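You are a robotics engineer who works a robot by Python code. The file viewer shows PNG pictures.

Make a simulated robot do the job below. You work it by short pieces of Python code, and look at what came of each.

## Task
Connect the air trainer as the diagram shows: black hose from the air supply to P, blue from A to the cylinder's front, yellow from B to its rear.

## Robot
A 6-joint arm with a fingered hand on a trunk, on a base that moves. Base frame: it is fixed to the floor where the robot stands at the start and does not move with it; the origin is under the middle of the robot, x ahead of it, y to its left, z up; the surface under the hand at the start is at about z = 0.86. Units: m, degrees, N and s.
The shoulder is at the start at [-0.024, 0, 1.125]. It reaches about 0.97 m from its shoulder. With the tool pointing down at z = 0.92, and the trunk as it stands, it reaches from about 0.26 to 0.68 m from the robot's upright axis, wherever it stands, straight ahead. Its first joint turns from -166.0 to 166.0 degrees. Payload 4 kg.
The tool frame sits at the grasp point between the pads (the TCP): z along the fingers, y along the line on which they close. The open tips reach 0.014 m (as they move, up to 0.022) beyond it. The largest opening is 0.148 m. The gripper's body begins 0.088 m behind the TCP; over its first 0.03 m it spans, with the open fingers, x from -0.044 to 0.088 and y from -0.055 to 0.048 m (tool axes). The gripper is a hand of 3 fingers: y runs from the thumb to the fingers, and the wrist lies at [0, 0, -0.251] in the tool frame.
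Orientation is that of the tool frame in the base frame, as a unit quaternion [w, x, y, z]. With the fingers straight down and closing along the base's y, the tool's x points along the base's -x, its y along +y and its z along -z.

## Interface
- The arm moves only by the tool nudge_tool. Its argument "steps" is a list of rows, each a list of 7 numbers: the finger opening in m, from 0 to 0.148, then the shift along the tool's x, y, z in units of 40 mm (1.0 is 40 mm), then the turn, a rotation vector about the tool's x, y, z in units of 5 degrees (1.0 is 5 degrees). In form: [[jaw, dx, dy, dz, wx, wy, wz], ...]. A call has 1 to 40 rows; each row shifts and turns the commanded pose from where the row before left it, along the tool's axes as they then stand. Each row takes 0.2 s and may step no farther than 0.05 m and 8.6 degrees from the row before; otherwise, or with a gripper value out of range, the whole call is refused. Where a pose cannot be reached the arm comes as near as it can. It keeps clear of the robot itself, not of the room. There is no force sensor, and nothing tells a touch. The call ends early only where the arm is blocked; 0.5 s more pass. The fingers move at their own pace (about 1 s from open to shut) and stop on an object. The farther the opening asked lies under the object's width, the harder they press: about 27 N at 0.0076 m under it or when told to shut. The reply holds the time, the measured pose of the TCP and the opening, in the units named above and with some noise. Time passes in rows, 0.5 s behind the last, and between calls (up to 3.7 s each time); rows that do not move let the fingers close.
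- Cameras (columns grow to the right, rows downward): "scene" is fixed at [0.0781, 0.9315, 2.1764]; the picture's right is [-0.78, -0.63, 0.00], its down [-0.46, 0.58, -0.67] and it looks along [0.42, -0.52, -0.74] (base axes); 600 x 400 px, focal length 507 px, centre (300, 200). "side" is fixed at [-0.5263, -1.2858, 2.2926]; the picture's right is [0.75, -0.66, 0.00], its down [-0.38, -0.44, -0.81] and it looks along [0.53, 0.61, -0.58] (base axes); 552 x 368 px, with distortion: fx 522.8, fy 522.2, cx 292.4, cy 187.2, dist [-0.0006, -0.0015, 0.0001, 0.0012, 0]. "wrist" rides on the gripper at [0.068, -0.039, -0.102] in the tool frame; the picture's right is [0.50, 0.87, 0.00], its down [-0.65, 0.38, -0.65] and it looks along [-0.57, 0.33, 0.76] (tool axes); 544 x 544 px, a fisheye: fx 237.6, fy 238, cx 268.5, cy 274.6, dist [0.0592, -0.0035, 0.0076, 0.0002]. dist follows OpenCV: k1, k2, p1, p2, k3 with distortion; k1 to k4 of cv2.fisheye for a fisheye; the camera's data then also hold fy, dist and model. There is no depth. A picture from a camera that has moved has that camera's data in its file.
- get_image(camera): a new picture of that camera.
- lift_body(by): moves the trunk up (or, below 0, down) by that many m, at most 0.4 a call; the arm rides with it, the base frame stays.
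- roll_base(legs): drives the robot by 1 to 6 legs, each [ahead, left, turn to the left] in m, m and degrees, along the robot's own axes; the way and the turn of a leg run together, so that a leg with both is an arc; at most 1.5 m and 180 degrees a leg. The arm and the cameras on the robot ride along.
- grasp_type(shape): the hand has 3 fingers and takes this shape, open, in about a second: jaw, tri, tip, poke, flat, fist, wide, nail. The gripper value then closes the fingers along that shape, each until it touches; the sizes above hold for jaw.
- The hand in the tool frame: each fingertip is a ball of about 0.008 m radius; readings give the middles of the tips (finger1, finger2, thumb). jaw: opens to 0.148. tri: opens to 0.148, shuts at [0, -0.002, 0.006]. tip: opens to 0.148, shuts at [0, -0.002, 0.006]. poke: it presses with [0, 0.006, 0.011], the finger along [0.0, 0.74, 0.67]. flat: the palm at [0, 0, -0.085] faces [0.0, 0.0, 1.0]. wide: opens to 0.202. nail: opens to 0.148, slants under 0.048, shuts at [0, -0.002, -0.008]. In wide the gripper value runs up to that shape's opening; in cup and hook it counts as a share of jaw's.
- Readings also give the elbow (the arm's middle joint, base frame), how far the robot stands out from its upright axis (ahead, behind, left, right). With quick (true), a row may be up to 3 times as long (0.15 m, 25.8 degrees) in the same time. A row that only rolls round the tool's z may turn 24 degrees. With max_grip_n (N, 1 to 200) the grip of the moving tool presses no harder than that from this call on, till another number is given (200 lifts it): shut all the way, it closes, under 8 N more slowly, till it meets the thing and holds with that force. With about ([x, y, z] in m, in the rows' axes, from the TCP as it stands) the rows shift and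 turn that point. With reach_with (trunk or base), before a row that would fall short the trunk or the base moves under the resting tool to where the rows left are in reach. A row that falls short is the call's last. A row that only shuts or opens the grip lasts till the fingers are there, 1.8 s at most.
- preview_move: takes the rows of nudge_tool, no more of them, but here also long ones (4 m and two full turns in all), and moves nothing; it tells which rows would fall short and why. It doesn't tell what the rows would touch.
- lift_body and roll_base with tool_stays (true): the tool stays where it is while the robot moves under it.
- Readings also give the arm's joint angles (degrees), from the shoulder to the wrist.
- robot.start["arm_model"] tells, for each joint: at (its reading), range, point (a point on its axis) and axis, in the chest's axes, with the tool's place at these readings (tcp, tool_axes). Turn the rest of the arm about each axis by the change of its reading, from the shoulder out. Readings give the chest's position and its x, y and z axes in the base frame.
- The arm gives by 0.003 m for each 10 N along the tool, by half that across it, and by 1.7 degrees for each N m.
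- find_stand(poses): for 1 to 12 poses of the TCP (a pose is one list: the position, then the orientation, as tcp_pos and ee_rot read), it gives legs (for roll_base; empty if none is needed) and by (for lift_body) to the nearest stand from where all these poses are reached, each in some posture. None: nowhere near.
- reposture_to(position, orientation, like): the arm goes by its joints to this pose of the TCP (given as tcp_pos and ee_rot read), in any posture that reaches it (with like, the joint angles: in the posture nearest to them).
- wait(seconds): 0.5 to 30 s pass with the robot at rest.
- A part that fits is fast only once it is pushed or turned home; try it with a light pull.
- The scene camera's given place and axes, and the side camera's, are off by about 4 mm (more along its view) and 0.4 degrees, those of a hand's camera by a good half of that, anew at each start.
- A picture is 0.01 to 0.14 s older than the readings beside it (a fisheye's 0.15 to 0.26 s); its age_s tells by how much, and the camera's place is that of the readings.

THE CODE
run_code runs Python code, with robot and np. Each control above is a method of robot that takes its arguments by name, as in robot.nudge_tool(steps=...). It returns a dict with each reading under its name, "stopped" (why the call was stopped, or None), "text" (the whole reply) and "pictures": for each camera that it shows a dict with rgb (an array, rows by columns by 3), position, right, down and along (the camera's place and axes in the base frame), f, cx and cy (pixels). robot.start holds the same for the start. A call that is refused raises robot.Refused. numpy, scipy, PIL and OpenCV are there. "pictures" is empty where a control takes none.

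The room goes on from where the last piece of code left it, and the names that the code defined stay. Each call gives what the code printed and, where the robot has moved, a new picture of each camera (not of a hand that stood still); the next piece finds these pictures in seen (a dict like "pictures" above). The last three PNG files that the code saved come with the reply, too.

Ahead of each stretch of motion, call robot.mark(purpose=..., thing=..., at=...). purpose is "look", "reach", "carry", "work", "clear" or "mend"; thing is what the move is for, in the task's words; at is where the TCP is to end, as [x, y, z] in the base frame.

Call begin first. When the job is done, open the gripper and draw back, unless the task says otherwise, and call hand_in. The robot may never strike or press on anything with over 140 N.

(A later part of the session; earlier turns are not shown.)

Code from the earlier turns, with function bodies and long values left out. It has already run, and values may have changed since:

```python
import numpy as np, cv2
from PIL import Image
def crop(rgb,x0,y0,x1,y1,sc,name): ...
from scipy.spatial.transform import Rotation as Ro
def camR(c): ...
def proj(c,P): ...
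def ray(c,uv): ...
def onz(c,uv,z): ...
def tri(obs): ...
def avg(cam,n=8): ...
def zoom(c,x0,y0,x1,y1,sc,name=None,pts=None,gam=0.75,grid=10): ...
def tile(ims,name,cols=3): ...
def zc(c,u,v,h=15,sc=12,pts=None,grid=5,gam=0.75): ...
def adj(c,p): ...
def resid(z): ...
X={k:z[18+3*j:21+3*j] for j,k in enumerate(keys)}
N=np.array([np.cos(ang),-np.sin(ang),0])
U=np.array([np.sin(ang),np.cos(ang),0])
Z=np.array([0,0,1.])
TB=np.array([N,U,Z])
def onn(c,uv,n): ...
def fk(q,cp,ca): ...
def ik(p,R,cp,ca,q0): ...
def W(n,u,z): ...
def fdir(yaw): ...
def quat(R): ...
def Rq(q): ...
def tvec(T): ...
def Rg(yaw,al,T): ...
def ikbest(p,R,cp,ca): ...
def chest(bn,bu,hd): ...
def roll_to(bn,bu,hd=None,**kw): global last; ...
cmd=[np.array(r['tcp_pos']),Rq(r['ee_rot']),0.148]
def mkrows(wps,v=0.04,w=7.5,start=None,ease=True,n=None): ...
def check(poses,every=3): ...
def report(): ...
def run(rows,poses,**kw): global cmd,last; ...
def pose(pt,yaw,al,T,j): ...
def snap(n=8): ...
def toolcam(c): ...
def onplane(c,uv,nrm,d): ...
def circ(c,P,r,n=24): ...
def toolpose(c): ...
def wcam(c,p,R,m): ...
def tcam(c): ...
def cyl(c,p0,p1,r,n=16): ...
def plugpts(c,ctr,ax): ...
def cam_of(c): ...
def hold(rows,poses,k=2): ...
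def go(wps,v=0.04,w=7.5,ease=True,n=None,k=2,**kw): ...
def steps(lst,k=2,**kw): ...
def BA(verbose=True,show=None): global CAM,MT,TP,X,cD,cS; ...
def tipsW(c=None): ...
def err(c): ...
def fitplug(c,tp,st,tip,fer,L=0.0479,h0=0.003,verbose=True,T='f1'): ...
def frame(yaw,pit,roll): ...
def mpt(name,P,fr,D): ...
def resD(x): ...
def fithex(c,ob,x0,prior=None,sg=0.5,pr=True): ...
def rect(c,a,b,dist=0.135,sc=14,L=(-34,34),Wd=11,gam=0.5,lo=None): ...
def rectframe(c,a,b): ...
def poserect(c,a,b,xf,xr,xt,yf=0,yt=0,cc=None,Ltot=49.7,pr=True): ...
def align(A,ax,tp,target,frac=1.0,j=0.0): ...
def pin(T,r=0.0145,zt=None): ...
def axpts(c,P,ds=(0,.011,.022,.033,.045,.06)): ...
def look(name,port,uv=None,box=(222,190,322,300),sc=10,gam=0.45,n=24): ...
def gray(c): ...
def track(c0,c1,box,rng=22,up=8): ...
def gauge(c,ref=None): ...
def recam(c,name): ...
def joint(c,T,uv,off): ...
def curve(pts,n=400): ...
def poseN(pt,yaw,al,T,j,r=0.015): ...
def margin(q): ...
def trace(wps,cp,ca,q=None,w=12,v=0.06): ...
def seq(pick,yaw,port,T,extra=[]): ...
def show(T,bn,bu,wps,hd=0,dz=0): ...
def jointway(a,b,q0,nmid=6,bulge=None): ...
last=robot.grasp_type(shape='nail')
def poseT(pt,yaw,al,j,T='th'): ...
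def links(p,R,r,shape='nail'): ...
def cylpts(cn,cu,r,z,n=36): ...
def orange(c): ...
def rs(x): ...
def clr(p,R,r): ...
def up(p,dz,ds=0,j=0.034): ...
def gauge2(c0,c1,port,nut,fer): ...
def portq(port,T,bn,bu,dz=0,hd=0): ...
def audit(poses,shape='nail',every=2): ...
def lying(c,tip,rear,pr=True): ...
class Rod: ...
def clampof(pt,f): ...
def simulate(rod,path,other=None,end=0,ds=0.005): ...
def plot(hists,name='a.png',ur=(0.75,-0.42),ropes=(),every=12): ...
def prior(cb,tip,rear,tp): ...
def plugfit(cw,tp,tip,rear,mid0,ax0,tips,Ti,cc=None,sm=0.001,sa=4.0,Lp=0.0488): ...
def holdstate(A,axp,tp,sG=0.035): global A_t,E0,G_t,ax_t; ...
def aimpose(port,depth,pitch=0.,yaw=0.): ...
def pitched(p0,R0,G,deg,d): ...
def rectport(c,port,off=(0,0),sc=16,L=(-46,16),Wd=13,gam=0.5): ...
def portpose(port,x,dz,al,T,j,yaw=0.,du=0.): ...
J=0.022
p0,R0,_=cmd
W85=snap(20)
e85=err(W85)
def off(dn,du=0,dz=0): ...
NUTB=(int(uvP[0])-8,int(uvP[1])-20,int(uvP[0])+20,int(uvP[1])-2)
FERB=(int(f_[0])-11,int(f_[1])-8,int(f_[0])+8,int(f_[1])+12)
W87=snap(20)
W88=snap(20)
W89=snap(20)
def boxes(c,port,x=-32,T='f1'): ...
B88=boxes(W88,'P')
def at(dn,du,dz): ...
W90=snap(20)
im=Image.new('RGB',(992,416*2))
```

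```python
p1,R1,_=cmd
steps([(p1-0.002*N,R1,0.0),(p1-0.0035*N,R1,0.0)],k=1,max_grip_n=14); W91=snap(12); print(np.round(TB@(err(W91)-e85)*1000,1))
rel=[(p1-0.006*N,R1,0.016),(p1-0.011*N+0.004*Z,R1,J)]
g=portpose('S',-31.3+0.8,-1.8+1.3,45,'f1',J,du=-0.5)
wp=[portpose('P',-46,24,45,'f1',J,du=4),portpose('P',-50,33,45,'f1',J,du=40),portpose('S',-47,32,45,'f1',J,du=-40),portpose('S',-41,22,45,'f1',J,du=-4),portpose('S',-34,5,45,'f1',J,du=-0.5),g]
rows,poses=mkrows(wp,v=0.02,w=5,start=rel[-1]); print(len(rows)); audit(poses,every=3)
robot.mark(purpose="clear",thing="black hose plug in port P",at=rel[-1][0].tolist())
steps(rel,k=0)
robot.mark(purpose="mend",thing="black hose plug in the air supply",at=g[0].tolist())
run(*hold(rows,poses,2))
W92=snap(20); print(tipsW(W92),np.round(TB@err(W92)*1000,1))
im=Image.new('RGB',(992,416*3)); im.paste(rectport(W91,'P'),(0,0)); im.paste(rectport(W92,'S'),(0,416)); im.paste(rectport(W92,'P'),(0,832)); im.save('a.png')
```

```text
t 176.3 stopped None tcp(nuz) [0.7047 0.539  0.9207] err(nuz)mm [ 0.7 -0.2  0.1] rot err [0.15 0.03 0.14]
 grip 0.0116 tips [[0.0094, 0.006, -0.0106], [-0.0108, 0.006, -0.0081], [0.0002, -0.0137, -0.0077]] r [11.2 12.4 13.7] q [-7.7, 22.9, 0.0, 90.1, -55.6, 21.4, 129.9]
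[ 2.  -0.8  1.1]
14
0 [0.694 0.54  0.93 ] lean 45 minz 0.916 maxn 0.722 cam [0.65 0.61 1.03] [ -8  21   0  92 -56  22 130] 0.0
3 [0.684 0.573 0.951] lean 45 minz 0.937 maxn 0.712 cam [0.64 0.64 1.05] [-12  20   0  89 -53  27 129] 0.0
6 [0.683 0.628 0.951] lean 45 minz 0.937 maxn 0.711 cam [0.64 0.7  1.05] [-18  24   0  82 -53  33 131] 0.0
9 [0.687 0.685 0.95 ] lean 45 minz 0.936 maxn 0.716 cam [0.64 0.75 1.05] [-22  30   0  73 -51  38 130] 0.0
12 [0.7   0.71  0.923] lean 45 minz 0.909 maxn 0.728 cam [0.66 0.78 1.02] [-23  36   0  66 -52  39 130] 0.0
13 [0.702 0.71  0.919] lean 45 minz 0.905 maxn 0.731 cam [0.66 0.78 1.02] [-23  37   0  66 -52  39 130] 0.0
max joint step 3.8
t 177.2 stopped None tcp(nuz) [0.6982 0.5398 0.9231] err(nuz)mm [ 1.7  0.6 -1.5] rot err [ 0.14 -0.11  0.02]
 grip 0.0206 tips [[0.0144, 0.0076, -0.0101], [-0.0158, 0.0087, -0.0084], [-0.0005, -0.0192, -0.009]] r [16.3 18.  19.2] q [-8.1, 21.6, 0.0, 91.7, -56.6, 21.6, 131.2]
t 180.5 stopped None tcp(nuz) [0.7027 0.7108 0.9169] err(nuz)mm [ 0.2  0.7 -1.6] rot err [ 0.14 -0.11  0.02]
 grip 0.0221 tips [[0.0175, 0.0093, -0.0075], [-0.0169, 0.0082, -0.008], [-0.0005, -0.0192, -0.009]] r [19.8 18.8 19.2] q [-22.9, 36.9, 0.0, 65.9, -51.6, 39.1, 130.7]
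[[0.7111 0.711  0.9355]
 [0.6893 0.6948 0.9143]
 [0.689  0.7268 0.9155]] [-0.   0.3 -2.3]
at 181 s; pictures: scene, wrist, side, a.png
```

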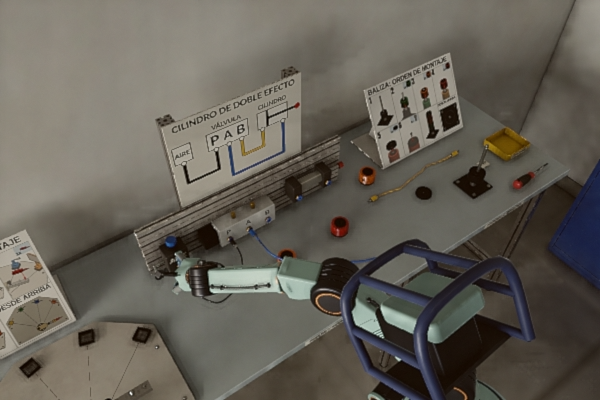

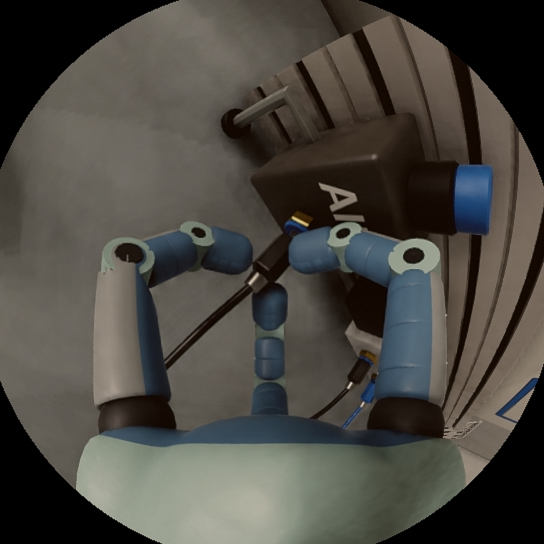

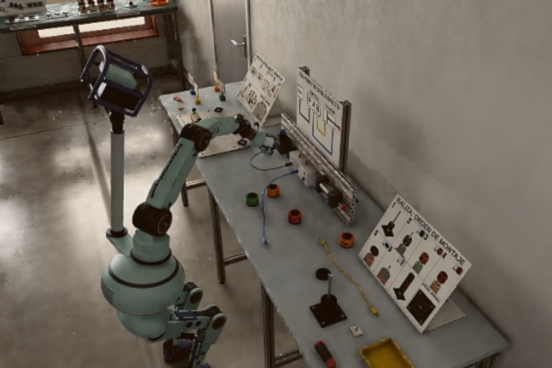

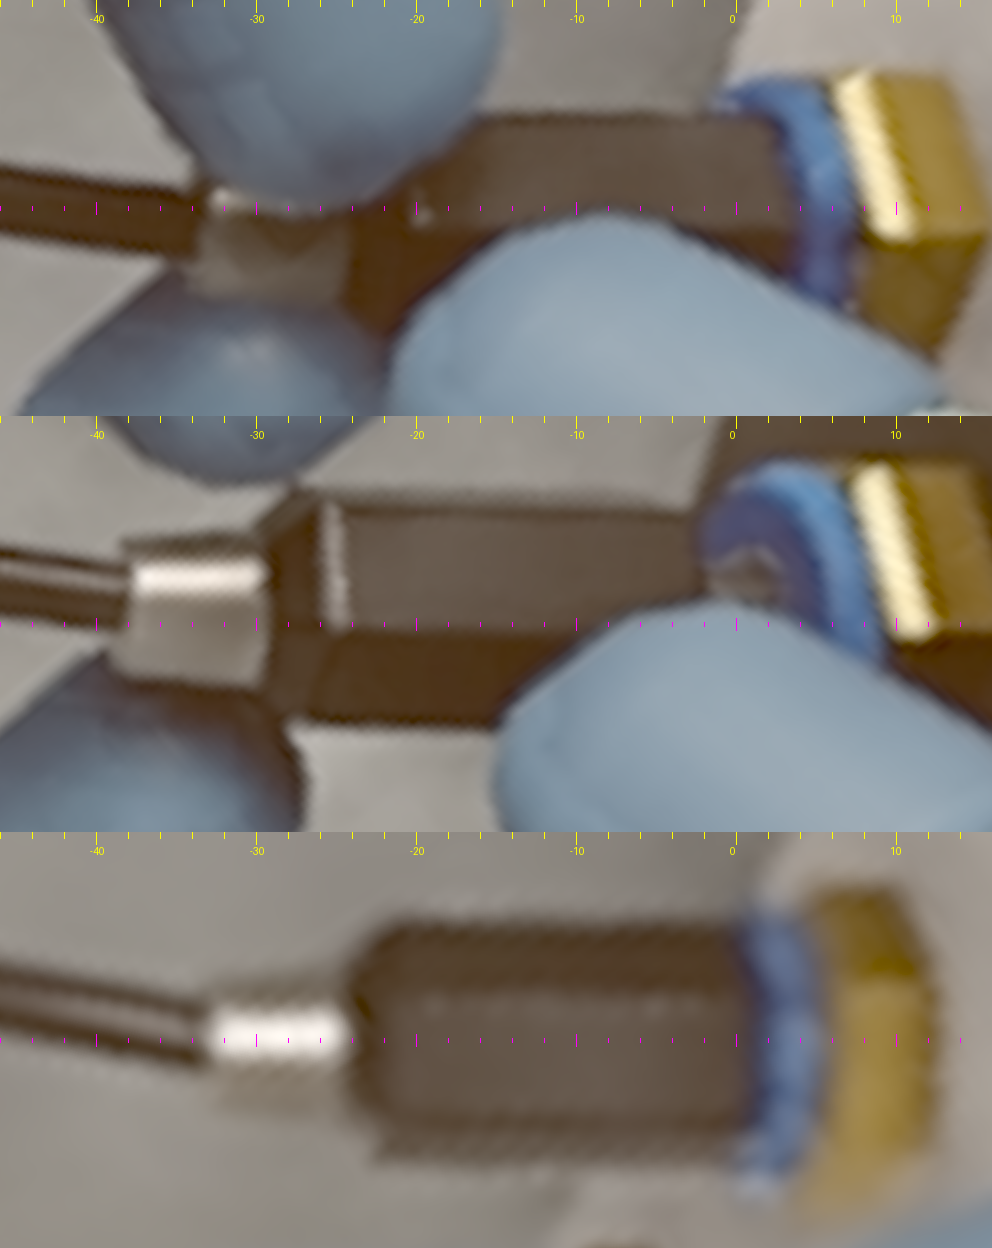

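```python
p0,R0,_=cmd
robot.mark(purpose="work",thing="black hose plug into the air supply: press home",at=(p0+0.013*N).tolist())
steps([(p0,R0,0.0)],k=0,max_grip_n=18)
W93=snap(16); e93=err(W93); print(tipsW(W93),np.round(TB@e93*1000,1))
def wig(dns,amp=1.2,ph=0,cu=-0.1,cz=-0.13,cap=8): 
    return [(p0+0.001*(dn*N+(cu*min(dn,cap)+a*amp*np.sin(ph+i*np.pi/2))*U+(cz*min(dn,cap)+a*amp*np.cos(ph+i*np.pi/2))*Z),R0,0.0) for i,(dn,a) in enumerate(dns)]
steps(wig([(2.5,0),(5,0),(7,1),(8.3,1),(9.5,1),(10.5,1),(11.5,1),(12.3,1),(13,1),(13,0)],cu=-0.18),k=2); W94=snap(20)
print(tipsW(W94),np.round(TB@(err(W94)-e93)*1000,1),'moved',np.round(TB@(toolpose(W94)[0]-toolpose(W93)[0])*1000,1))
im=Image.new('RGB',(992,416*2)); im.paste(rectport(W93,'S'),(0,0)); im.paste(rectport(W94,'S'),(0,416)); im.save('a.png')
```

```text
t 181.4 stopped None tcp(nuz) [0.7012 0.71   0.9176] err(nuz)mm [-1.3 -0.1 -0.9] rot err [ 0.14 -0.11  0.02]
 grip 0.0154 tips [[0.0134, 0.0084, -0.0092], [-0.0111, 0.0073, -0.0089], [-0.0001, -0.0155, -0.0076]] r [15.8 13.3 15.5] q [-22.9, 36.8, 0.0, 66.0, -51.7, 39.1, 130.8]
[[0.7056 0.7087 0.935 ]
 [0.6904 0.6974 0.9194]
 [0.69   0.7227 0.9172]] [-1.6 -0.8 -1.2]
t 184.0 stopped None tcp(nuz) [0.7099 0.7098 0.9197] err(nuz)mm [-5.6  1.1  2.2] rot err [0.16 0.08 0.13]
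 grip 0.0161 tips [[0.0124, 0.006, -0.0099], [-0.012, 0.0056, -0.0101], [-0.0001, -0.0153, -0.0089]] r [13.8 13.2 15.3] q [-22.3, 38.0, 0.0, 63.4, -49.9, 39.4, 128.3]
[[0.7124 0.71   0.9362]
 [0.6972 0.6981 0.9213]
 [0.6978 0.7222 0.9204]] [-4.3  1.2  3.2] moved [ 8.7 -0.3  2.2]
at 184 s; pictures: scene, wrist, side, a.png
```

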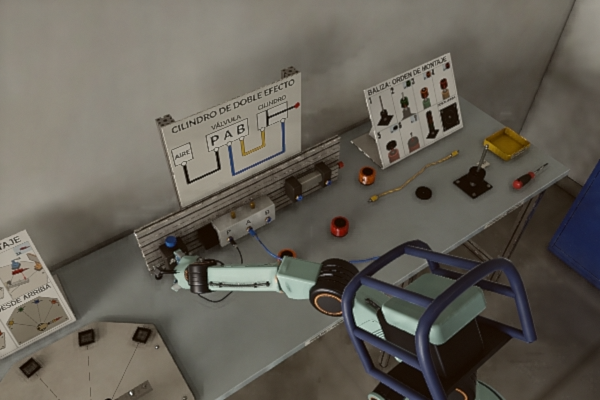

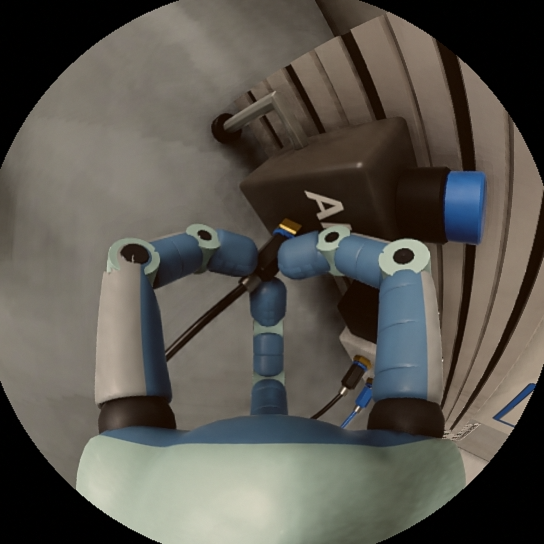

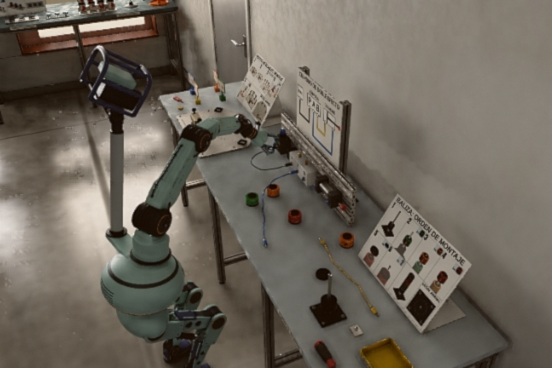

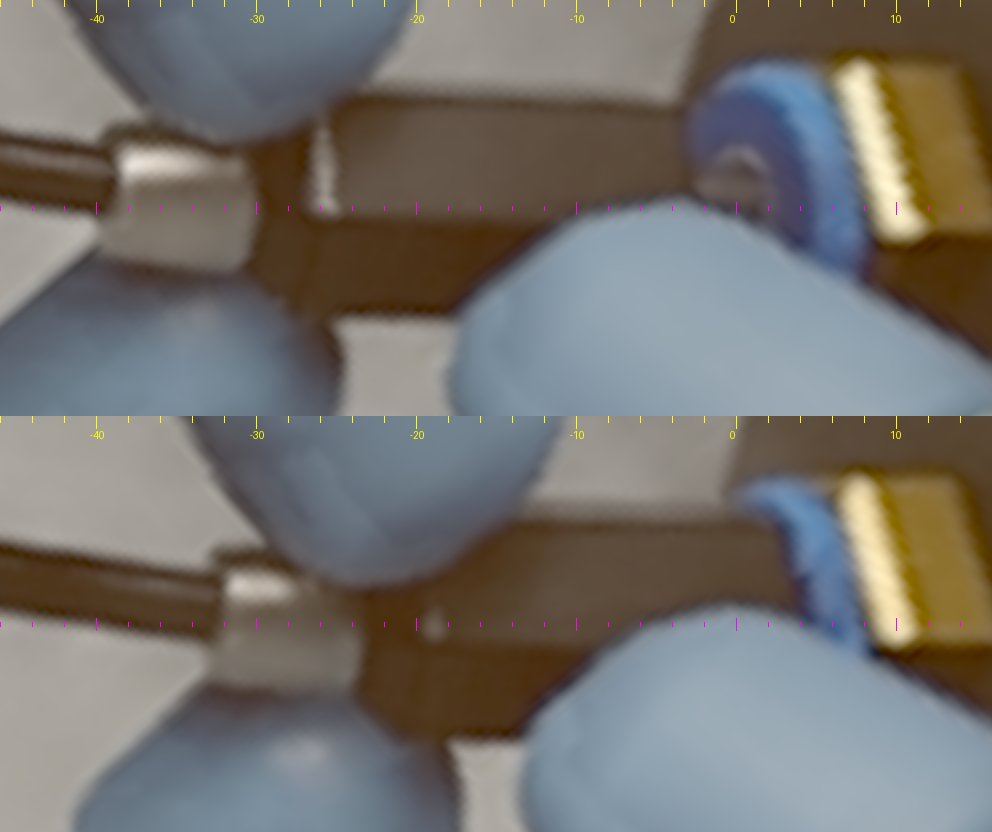

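```python
def at(dn,du,dz,j=0.0): return (p0+0.001*(dn*N+du*U+dz*Z),R0,j)
robot.mark(purpose="work",thing="black hose plug in the air supply: light pull",at=at(1,0,1)[0].tolist())
steps([at(10,-1,0),at(7,-0.5,1),at(4,-0.3,1.5),at(1.5,-0.3,1.5)],k=1,max_grip_n=14); W95=snap(12); print(np.round(TB@(err(W95)-e93)*1000,1))
rectport(W95,'S').save('a.png')
```

```text
t 185.5 stopped None tcp(nuz) [0.7043 0.7111 0.9197] err(nuz)mm [ 0.3  1.3 -0.3] rot err [ 0.15  0.03 -0.12]
 grip 0.0128 tips [[0.0134, 0.0069, -0.0076], [-0.0123, 0.0069, -0.0076], [-0.0007, -0.0136, -0.0088]] r [15.1 14.1 13.6] q [-22.8, 37.1, 0.0, 65.1, -51.1, 39.3, 130.0]
[ 1.8  1.2 -0.1]
at 185 s; pictures: scene, wrist, side, a.png
```

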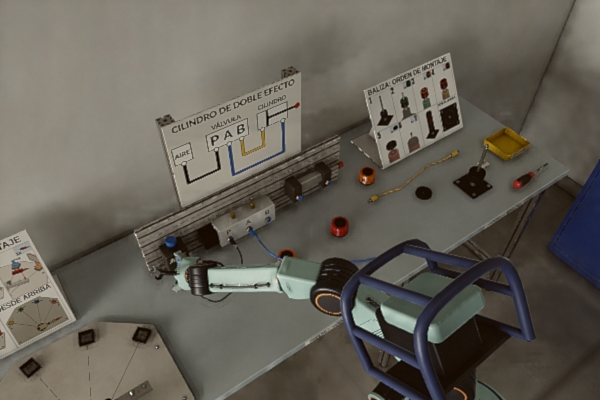

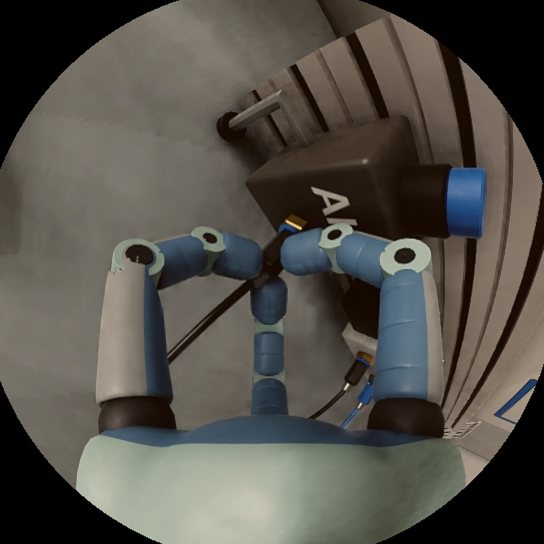

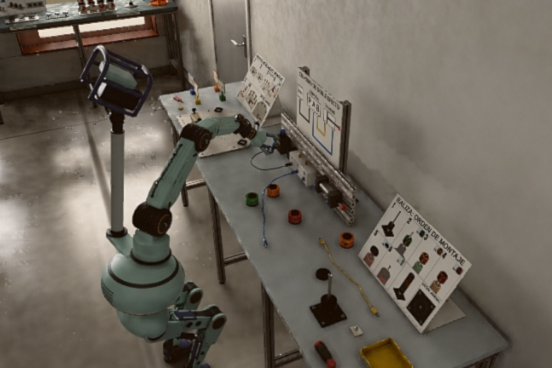

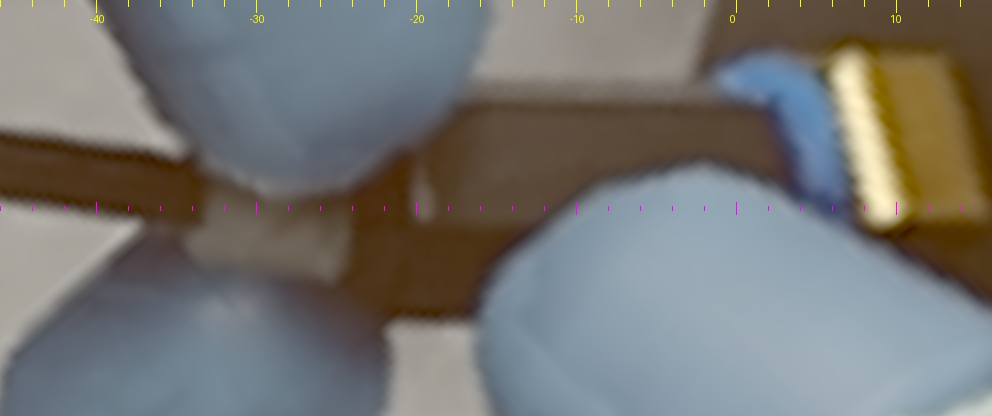

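```python
p1,R1,_=cmd
rel=[(p1-0.002*N,R1,0.016),(p1-0.008*N+0.004*Z,R1,J)]
g=portpose('A',-29.3+1.0,-1.8+1.3,45,'f1',J,du=-0.5)
wp=[portpose('S',-45,24,45,'f1',J,du=-4),portpose('S',-50,34,45,'f1',J,du=-45),portpose('A',-47,34,45,'f1',J,du=45),portpose('A',-40,23,45,'f1',J,du=4),portpose('A',-32,5,45,'f1',J,du=-0.5),g]
rows,poses=mkrows(wp,v=0.024,w=5,start=rel[-1]); print(len(rows)); audit(poses,every=2)
robot.mark(purpose="clear",thing="black hose plug in the air supply",at=rel[-1][0].tolist())
steps(rel,k=0)
robot.mark(purpose="mend",thing="blue hose plug in port A",at=g[0].tolist())
run(*hold(rows,poses,2))
W96=snap(20); print(tipsW(W96),np.round(TB@err(W96)*1000,1))
im=Image.new('RGB',(992,416*2)); im.paste(rectport(W96,'A'),(0,0)); im.paste(rectport(W96,'P'),(0,416)); im.save('a.png')
```

```text
15
0 [0.694 0.709 0.931] lean 45 minz 0.917 maxn 0.722 cam [0.65 0.78 1.03] [-24  35   0  67 -52  40 131] 0.0
2 [0.684 0.695 0.949] lean 45 minz 0.935 maxn 0.713 cam [0.64 0.76 1.05] [-23  31   0  71 -52  40 131] 0.0
4 [0.682 0.645 0.953] lean 45 minz 0.939 maxn 0.710 cam [0.64 0.71 1.05] [-19  26   0  80 -53  35 131] 0.0
6 [0.681 0.599 0.953] lean 45 minz 0.939 maxn 0.710 cam [0.64 0.67 1.05] [-15  22   0  87 -54  30 131] 0.0
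8 [0.683 0.552 0.953] lean 45 minz 0.939 maxn 0.711 cam [0.64 0.62 1.05] [-10  19   0  92 -53  25 128] 0.0
10 [0.687 0.506 0.952] lean 45 minz 0.938 maxn 0.716 cam [0.64 0.57 1.05] [ -5  17   0  95 -50  20 123] 0.0
12 [0.696 0.471 0.935] lean 45 minz 0.921 maxn 0.724 cam [0.65 0.54 1.04] [ -1  17   0  97 -50  16 121] 0.0
14 [0.705 0.47  0.918] lean 45 minz 0.904 maxn 0.733 cam [0.66 0.54 1.02] [  0  20   0  96 -54  14 125] 0.0
max joint step 4.8
t 186.4 stopped None tcp(nuz) [0.6957 0.7103 0.9238] err(nuz)mm [-0.2  0.5 -0.2] rot err [0.2  0.03 0.04]
 grip 0.0216 tips [[0.0164, 0.0074, -0.0087], [-0.0158, 0.0095, -0.0078], [0.0, -0.0176, -0.0085]] r [18.  18.4 17.6] q [-23.3, 35.7, 0.0, 67.1, -51.9, 39.3, 131.2]
t 189.9 stopped None tcp(nuz) [0.7041 0.469  0.9184] err(nuz)mm [-0.7 -0.8  0.4] rot err [ 0.06  0.13 -0.03]
 grip 0.0221 tips [[0.0155, 0.009, -0.0094], [-0.0167, 0.0079, -0.0076], [-0.0001, -0.019, -0.0075]] r [17.9 18.5 19. ] q [-0.2, 19.7, 0.0, 95.9, -52.6, 14.4, 123.5]
[[0.7096 0.4693 0.9376]
 [0.6907 0.4542 0.9162]
 [0.6914 0.4858 0.9169]] [-1.3 -0.4  0.3]
at 190 s; pictures: scene, wrist, side, a.png
```

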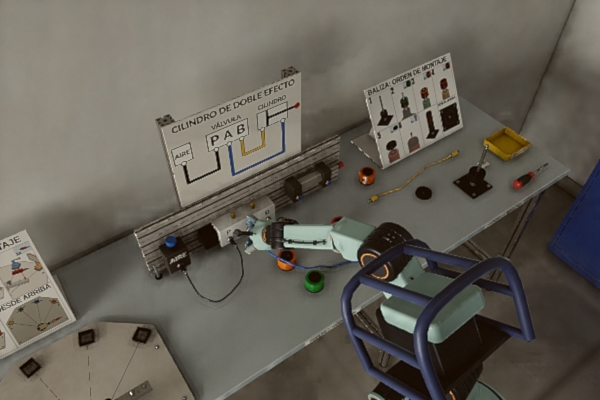

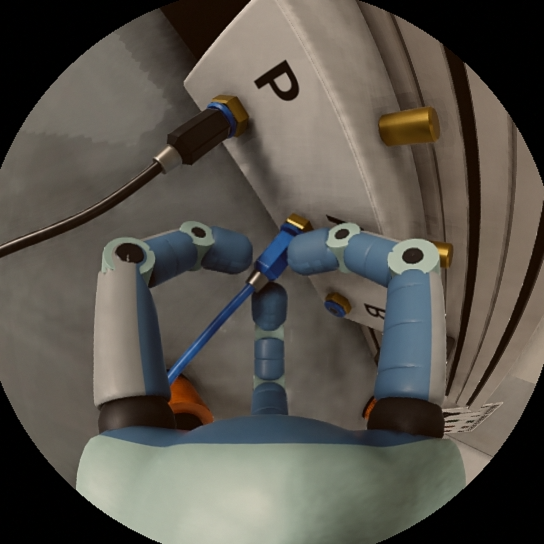

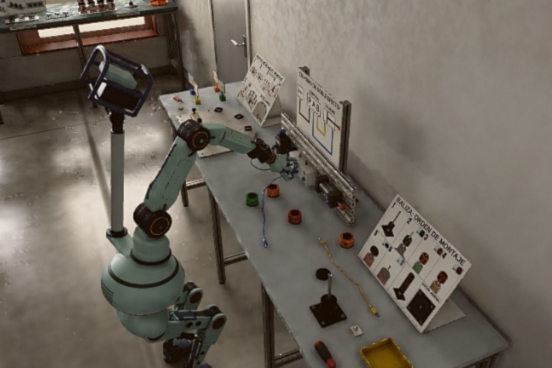

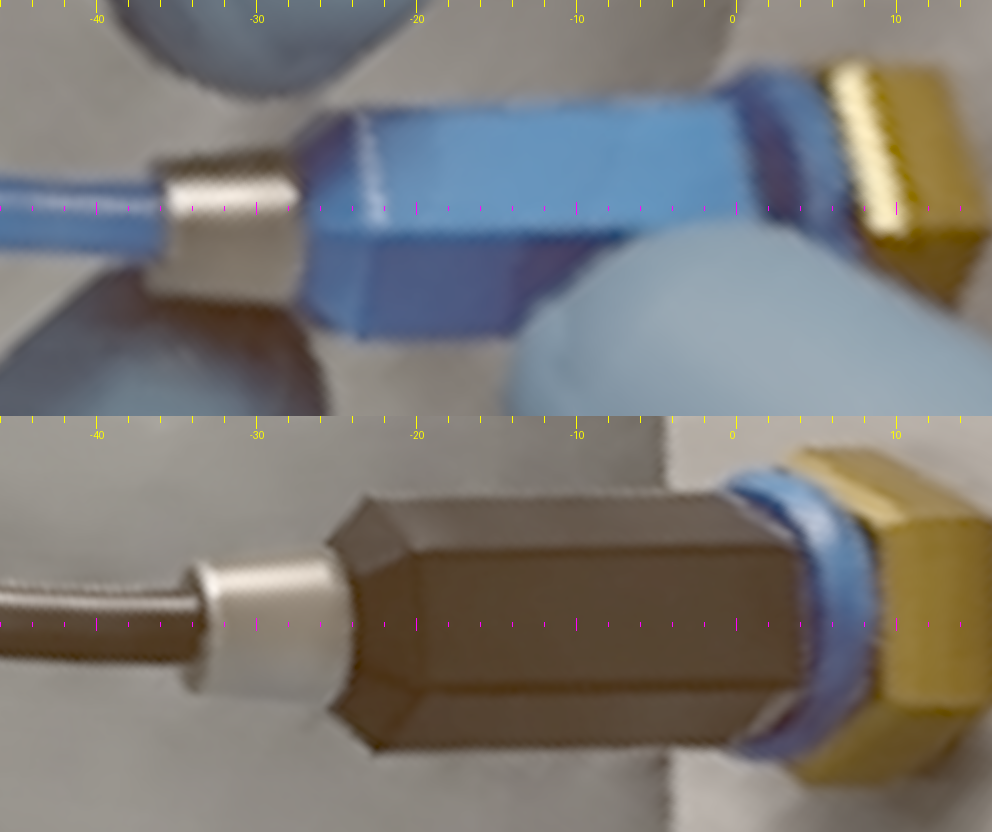

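```python
p0,R0,_=cmd
robot.mark(purpose="work",thing="blue hose plug into port A: press home",at=(p0+0.011*N).tolist())
steps([(p0,R0,0.0)],k=0,max_grip_n=18)
W97=snap(10); e97=err(W97)
steps(wig([(2.5,0),(5,0),(7,1),(8.3,1),(9.5,1),(10.5,1),(11,1),(11,0)],cu=0.0),k=2); W98=snap(20)
print(tipsW(W98),np.round(TB@(err(W98)-e97)*1000,1),'moved',np.round(TB@(toolpose(W98)[0]-toolpose(W97)[0])*1000,1))
im=Image.new('RGB',(992,416*2)); im.paste(rectport(W97,'A'),(0,0)); im.paste(rectport(W98,'A'),(0,416)); im.save('a.png')
```

```text
t 190.8 stopped None tcp(nuz) [0.7038 0.4705 0.919 ] err(nuz)mm [-1.   0.7  1. ] rot err [ 0.06  0.13 -0.03]
 grip 0.0151 tips [[0.0121, 0.0071, -0.0104], [-0.0109, 0.0064, -0.0093], [0.0002, -0.0153, -0.0085]] r [14.  12.6 15.3] q [-0.2, 19.6, 0.0, 96.0, -52.8, 14.4, 123.7]
t 193.0 stopped None tcp(nuz) [0.708  0.4701 0.9195] err(nuz)mm [-7.8  0.3  2.6] rot err [ 0.06  0.13 -0.03]
 grip 0.0166 tips [[0.0111, 0.0053, -0.0108], [-0.0125, 0.0065, -0.0105], [0.0002, -0.0153, -0.0085]] r [12.3 14.1 15.3] q [-0.1, 20.4, 0.0, 94.5, -50.0, 14.8, 120.8]
[[0.7084 0.4708 0.9355]
 [0.6946 0.458  0.9213]
 [0.696  0.4832 0.9199]] [-7.4  0.5  1.5] moved [3.6 0.5 0.5]
at 193 s; pictures: scene, wrist, side, a.png
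```

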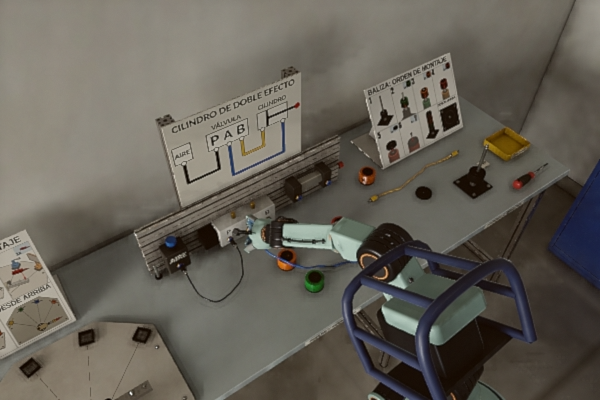

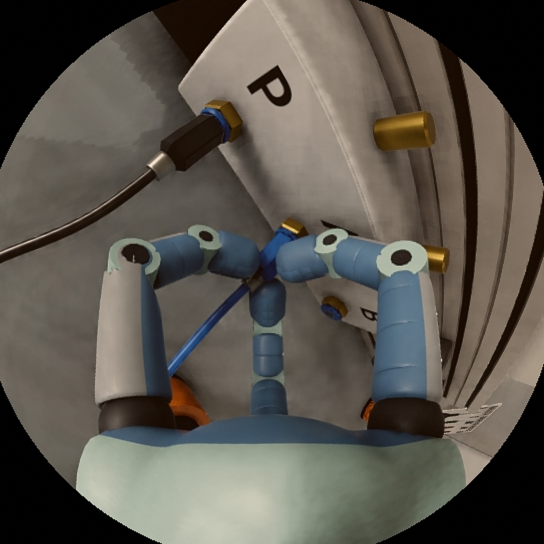

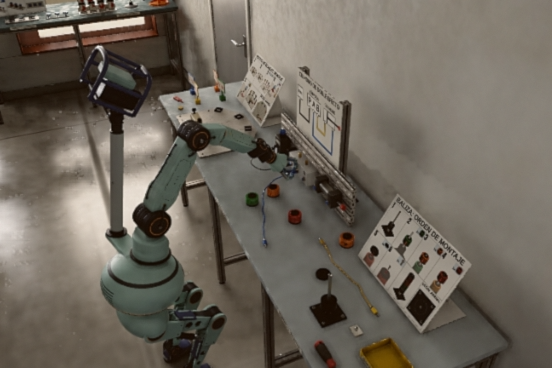

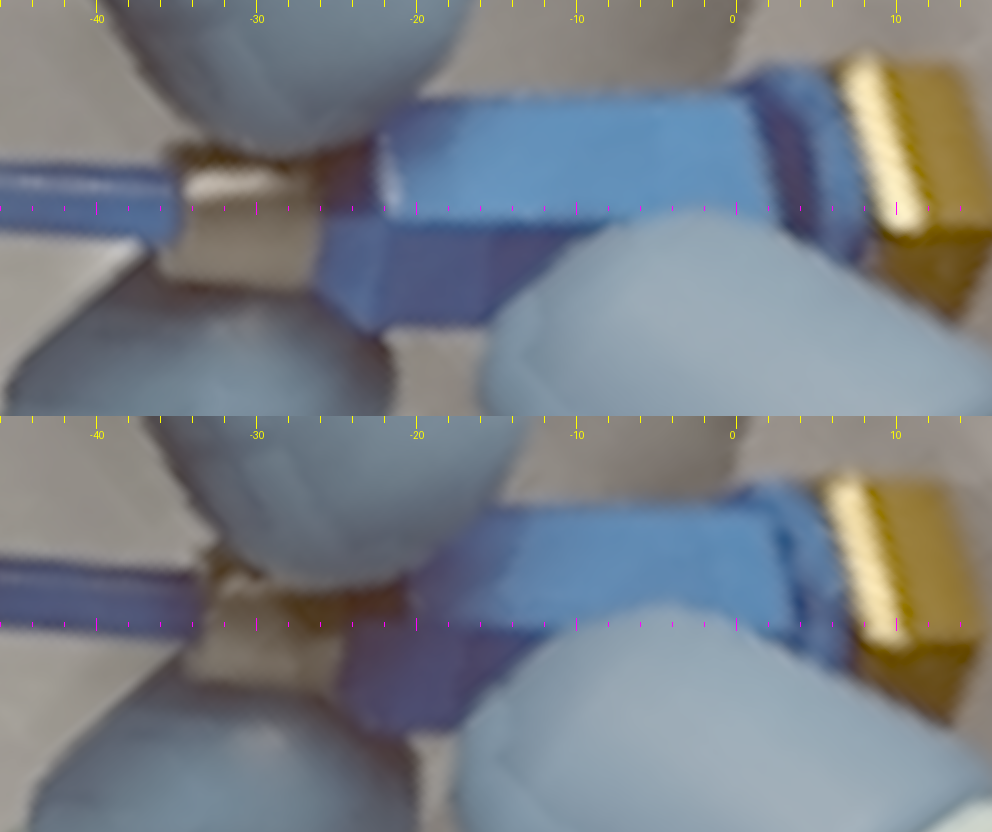

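```python
robot.mark(purpose="work",thing="blue hose plug in port A: light pull",at=at(0,0,0)[0].tolist())
steps([at(8,0,-0.5),at(5,0,0),at(2,0,0),at(0,0,0)],k=1,max_grip_n=14); W99=snap(12); print(np.round(TB@(err(W99)-e97)*1000,1))
rectport(W99,'A').save('a.png')
D7=recam(avg('side',30),'D0'); S7=recam(avg('scene',30),'S0')
zoom(D7,250,225,290,265,20,'b.png',gam=0.6,grid=5)
zoom(S7,250,220,420,320,7,'c.png',gam=0.6,grid=10,pts=proj(S7,[onz(D7,(265.7,248),0.8675)]))
```

```text
t 194.5 stopped None tcp(nuz) [0.7043 0.4699 0.9195] err(nuz)mm [-0.5  0.1  1.5] rot err [ 0.18 -0.12 -0.09]
 grip 0.0132 tips [[0.011, 0.0069, -0.0105], [-0.0107, 0.0073, -0.0097], [0.0004, -0.0142, -0.0084]] r [13.  13.  14.2] q [-0.3, 19.7, 0.0, 95.9, -53.1, 14.4, 124.1]
[ 0.4  0.7 -0.1]
at 194 s; pictures: scene, wrist, side, a.png, b.png, c.png
```

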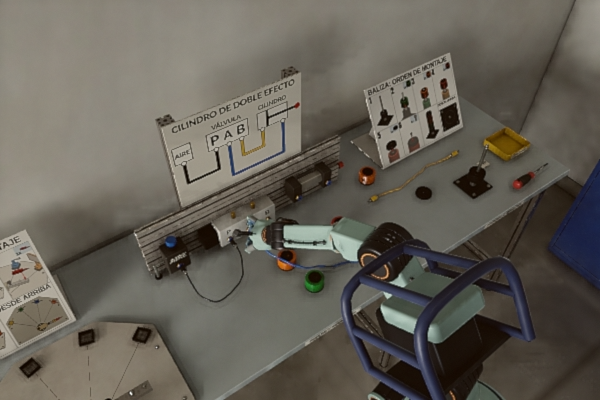

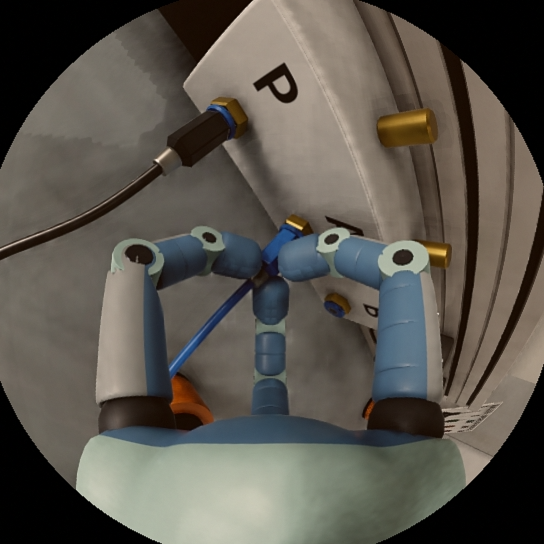

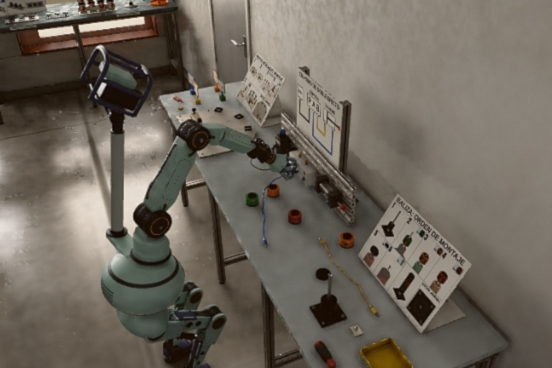

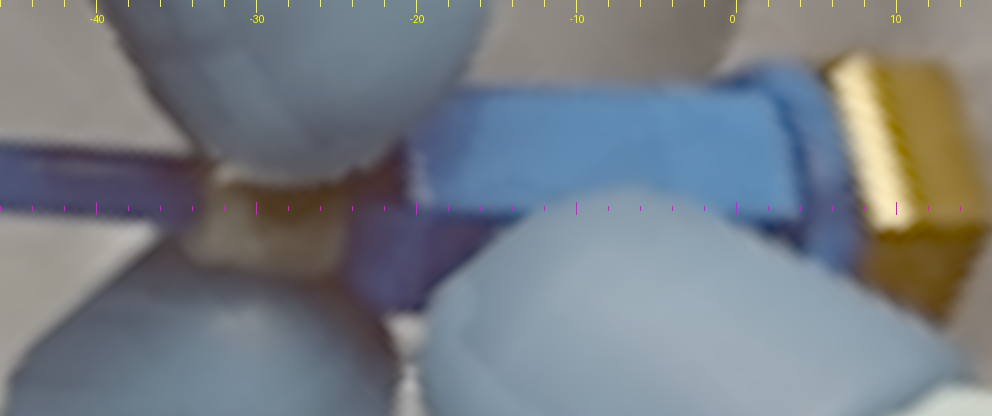

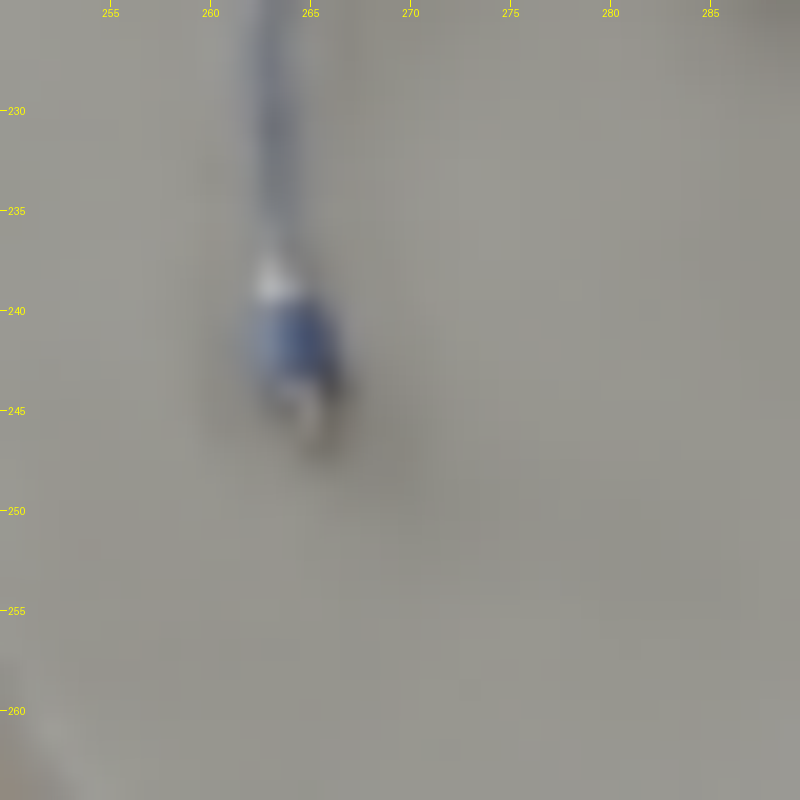

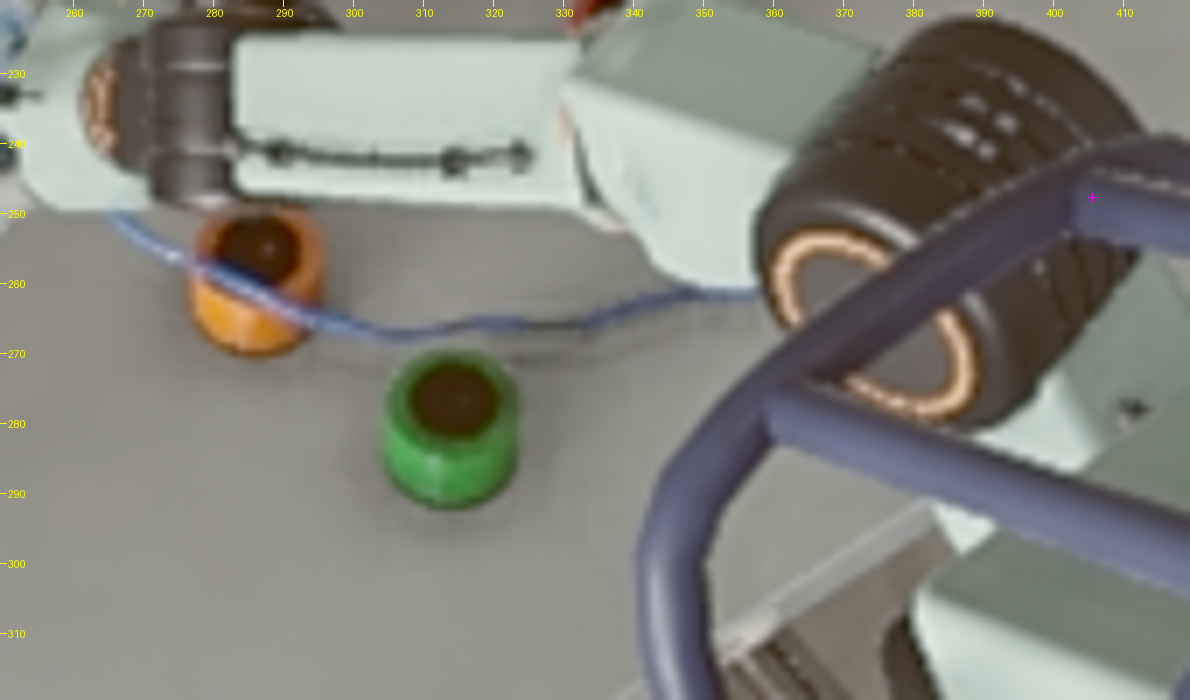

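```python
a_,b_,c_=[onz(D7,uv,0.8675) for uv in[(263.3,238.5),(264.2,241.7),(265.3,246.7)]]; d=c_-a_; print(TB@a_,TB@b_,TB@c_,np.degrees(np.arctan2(d@U,d@N)))
for uv in [(263.2,235),(263,228),(263.3,220)]: print(TB@onz(D7,uv,0.863))
def seq2(pick,yaw,port,T,top=1.08):
    P=TB@X[port]
    return [poseN(W(pick[0],pick[1],0.95),yaw,36,T,0),poseN(W(*pick,0.87),yaw,36,T,0),poseN(W(pick[0]+0.03,pick[1],top),yaw*0.8,38,T,0),poseN(W(P[0]-0.1,P[1],top-0.03),0,40,T,0),poseN(W(P[0]-0.06,P[1],P[2]),0,38,T,0),poseN(W(P[0]-0.02,P[1],P[2]),0,45,T,0)]
for bn,bu in [(0.06,0.05),(0.06,0.0),(0.06,-0.04),(0.03,0.0),(0.03,0.05)]:
    print(bn,bu); show('th',bn,bu,seq2((0.41,0.12),-103,'Cf','th')); show('f1',bn,bu,seq2((0.636,0.02),90,'B','f1',1.15)); show('th',bn,bu,seq2((0.55,0.1),-100,'Cr','th'))
```

```text
[0.4246 0.141  0.8675] [0.4206 0.1212 0.8675] [0.4133 0.0913 0.8675] -102.82354662664042
[0.4343 0.1664 0.863 ]
[0.4503 0.2086 0.863 ]
[0.4714 0.2576 0.863 ]
0.06 0.05
  th 0.06 0.05 0 ([-12, 8, 0, 105, -29, 83, -37], [3, 17, 0, 95, -36, 15, -134], 'marg', 20, 'j6min', 15)
  f1 0.06 0.05 0 ([33, 34, 0, 64, 41, 86, -54], [-20, 35, 0, 69, -51, 37, 130], 'marg', 13, 'j6min', 37)
  th 0.06 0.05 0 ([-4, 24, 0, 78, -31, 87, -52], [-10, 23, 0, 85, -49, 27, -117], 'marg', 23, 'j6min', 27)
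0.06 0.0
  th 0.06 0.0 0 ([-18, 12, 0, 100, -27, 87, -33], [-3, 19, 0, 91, -44, 20, -124], 'marg', 18, 'j6min', 20)
  f1 0.06 0.0 0 ([28, 31, 0, 67, 41, 82, -52], [-24, 41, 0, 58, -49, 43, 127], 'marg', 18, 'j6min', 43)
  th 0.06 0.0 0 ([-9, 27, 0, 73, -30, 91, -49], [-15, 27, 0, 78, -49, 32, -115], 'marg', 18, 'j6min', 32)
0.06 -0.04
  th 0.06 -0.04 0 ([-22, 15, 0, 95, -26, 90, -31], [-7, 21, 0, 88, -47, 24, -119], 'marg', 15, 'j6min', 24)
  f1 0.06 -0.04 0 ([24, 30, 0, 69, 41, 79, -49], [-27, 47, 0, 46, -46, 48, 124], 'marg', 22, 'j6min', 48)
  th 0.06 -0.04 0 ([-12, 30, 0, 67, -30, 95, -47], [-18, 30, 0, 72, -49, 36, -114], 'marg', 14, 'j6min', 36)
0.03 0.0
  th 0.03 0.0 0 ([-16, 15, 0, 94, -27, 88, -36], [-2, 23, 0, 84, -37, 21, -132], 'marg', 18, 'j6min', 21)
  f1 0.03 0.0 0 None
  th 0.03 0.0 0 ([-7, 32, 0, 64, -31, 94, -52], [-13, 31, 0, 71, -44, 33, -122], 'marg', 16, 'j6min', 33)
0.03 0.05
  th 0.03 0.05 0 ([-11, 12, 0, 99, -29, 84, -40], [4, 21, 0, 88, -29, 17, -142], 'marg', 17, 'j6min', 17)
  f1 0.03 0.05 0 None
  th 0.03 0.05 0 ([-3, 29, 0, 70, -31, 89, -55], [-9, 27, 0, 77, -43, 28, -124], 'marg', 21, 'j6min', 28)
at 194 s; pictures: none, as the robot has not moved
```

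```python
steps([at(-1.5,0,0),at(-2.5,0,0)],k=1); W100=snap(12); print(np.round(TB@(err(W100)-e97)*1000,1))
p1,R1,_=cmd
wp=[(p1-0.003*N+0.001*Z,R1,0.02),(p1-0.016*N+0.014*Z,R1,0.026),(p1-0.065*N+0.06*Z-0.015*U,Ro.from_rotvec(U*np.radians(6)).as_matrix()@R1,0.034)]
robot.mark(purpose="clear",thing="blue hose plug in port A",at=wp[-1][0].tolist())
steps([wp[0]],k=0); go(wp[1:],v=0.02,k=0)
W101=snap(12)
robot.mark(purpose="reach",thing="blue hose's free plug",at=(cmd[0]-0.30*U).tolist())
roll_to(0.06,0.03)
cmd=[np.array(last['tcp_pos'])+0.001*Z,Rq(last['ee_rot']),0.034]; report()
D8=recam(avg('side',24),'D0'); S8=recam(avg('scene',24),'S0'); W102=snap(16)
im=Image.new('RGB',(992,416*3)); im.paste(rectport(W100,'A'),(0,0)); im.paste(rectport(W101,'A'),(0,416)); im.paste(rectport(W101,'P'),(0,832)); im.save('a.png')
zoom(S8,150,150,450,330,4,'b.png',gam=0.6,grid=20)
```

```text
t 195.6 stopped None tcp(nuz) [0.7041 0.4709 0.9185] err(nuz)mm [1.8 1.1 0.5] rot err [ 0.19 -0.06  0.16]
 grip 0.0121 tips [[0.009, 0.0059, -0.0116], [-0.0107, 0.0073, -0.0097], [-0.0005, -0.0133, -0.0089]] r [10.8 13.  13.3] q [-0.4, 19.5, 0.0, 96.2, -53.9, 14.3, 124.9]
[ 2.2  1.4 -0.3]
t 196.3 stopped None tcp(nuz) [0.6984 0.4717 0.9175] err(nuz)mm [-0.9  1.9 -1.5] rot err [0.16 0.08 0.13]
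 grip 0.0177 tips [[0.0124, 0.0063, -0.0119], [-0.0127, 0.0076, -0.0091], [0.0005, -0.0165, -0.0095]] r [13.9 14.8 16.5] q [-0.5, 19.0, 0.0, 97.1, -55.0, 14.2, 126.2]
t 198.1 stopped None tcp(nuz) [0.6362 0.4571 0.9783] err(nuz)mm [-1.1  2.3  0.3] rot err [-0.24  0.02  0.08]
 grip 0.0337 tips [[0.0208, 0.0128, -0.0085], [-0.0224, 0.013, -0.0076], [0.0002, -0.0249, -0.0075]] r [24.4 25.9 24.9] q [-0.6, 7.4, 0.0, 101.8, -27.3, 23.5, 98.2]
t: 201.1
tcp_pos: [0.6535, -0.0319, 0.977]
ee_rot: [0.133, 0.936, 0.111, 0.307]
grip_width: 0.0337
shape: nail
fingertips: [[0.0208, 0.0128, -0.0085], [-0.0224, 0.013, -0.0076], [0.0002, -0.0249, -0.0075]]
joint angles: [-0.5, 7.4, 0.0, 101.7, -27.2, 23.6, 98.0]
elbow: [0.1882, 0.0131, 1.3177]
trunk travel left (down, up): [-0.126, 0.191]
robot x, y, heading: [0.0617, 0.0128, -0.5]
stands out: [0.628, 0.317, 0.352, 0.26]
chest position: [-0.0016, 0.0136, 0.9832]
chest axes: [[0.9787, -0.0089, -0.2049], [0.0092, 1.0, 0.0003], [0.2049, -0.0022, 0.9788]]
t 201.1 stopped None tcp(nuz) [0.6359 0.1539 0.977 ] err(nuz)mm [ 0.  0. -1.] rot err [0. 0. 0.]
 grip 0.0337 tips [[0.0208, 0.0128, -0.0085], [-0.0224, 0.013, -0.0076], [0.0002, -0.0249, -0.0075]] r [24.4 25.9 24.9] q [-0.5, 7.4, 0.0, 101.7, -27.2, 23.6, 98.0]
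at 201 s; pictures: scene, wrist, side, a.png, b.png
```

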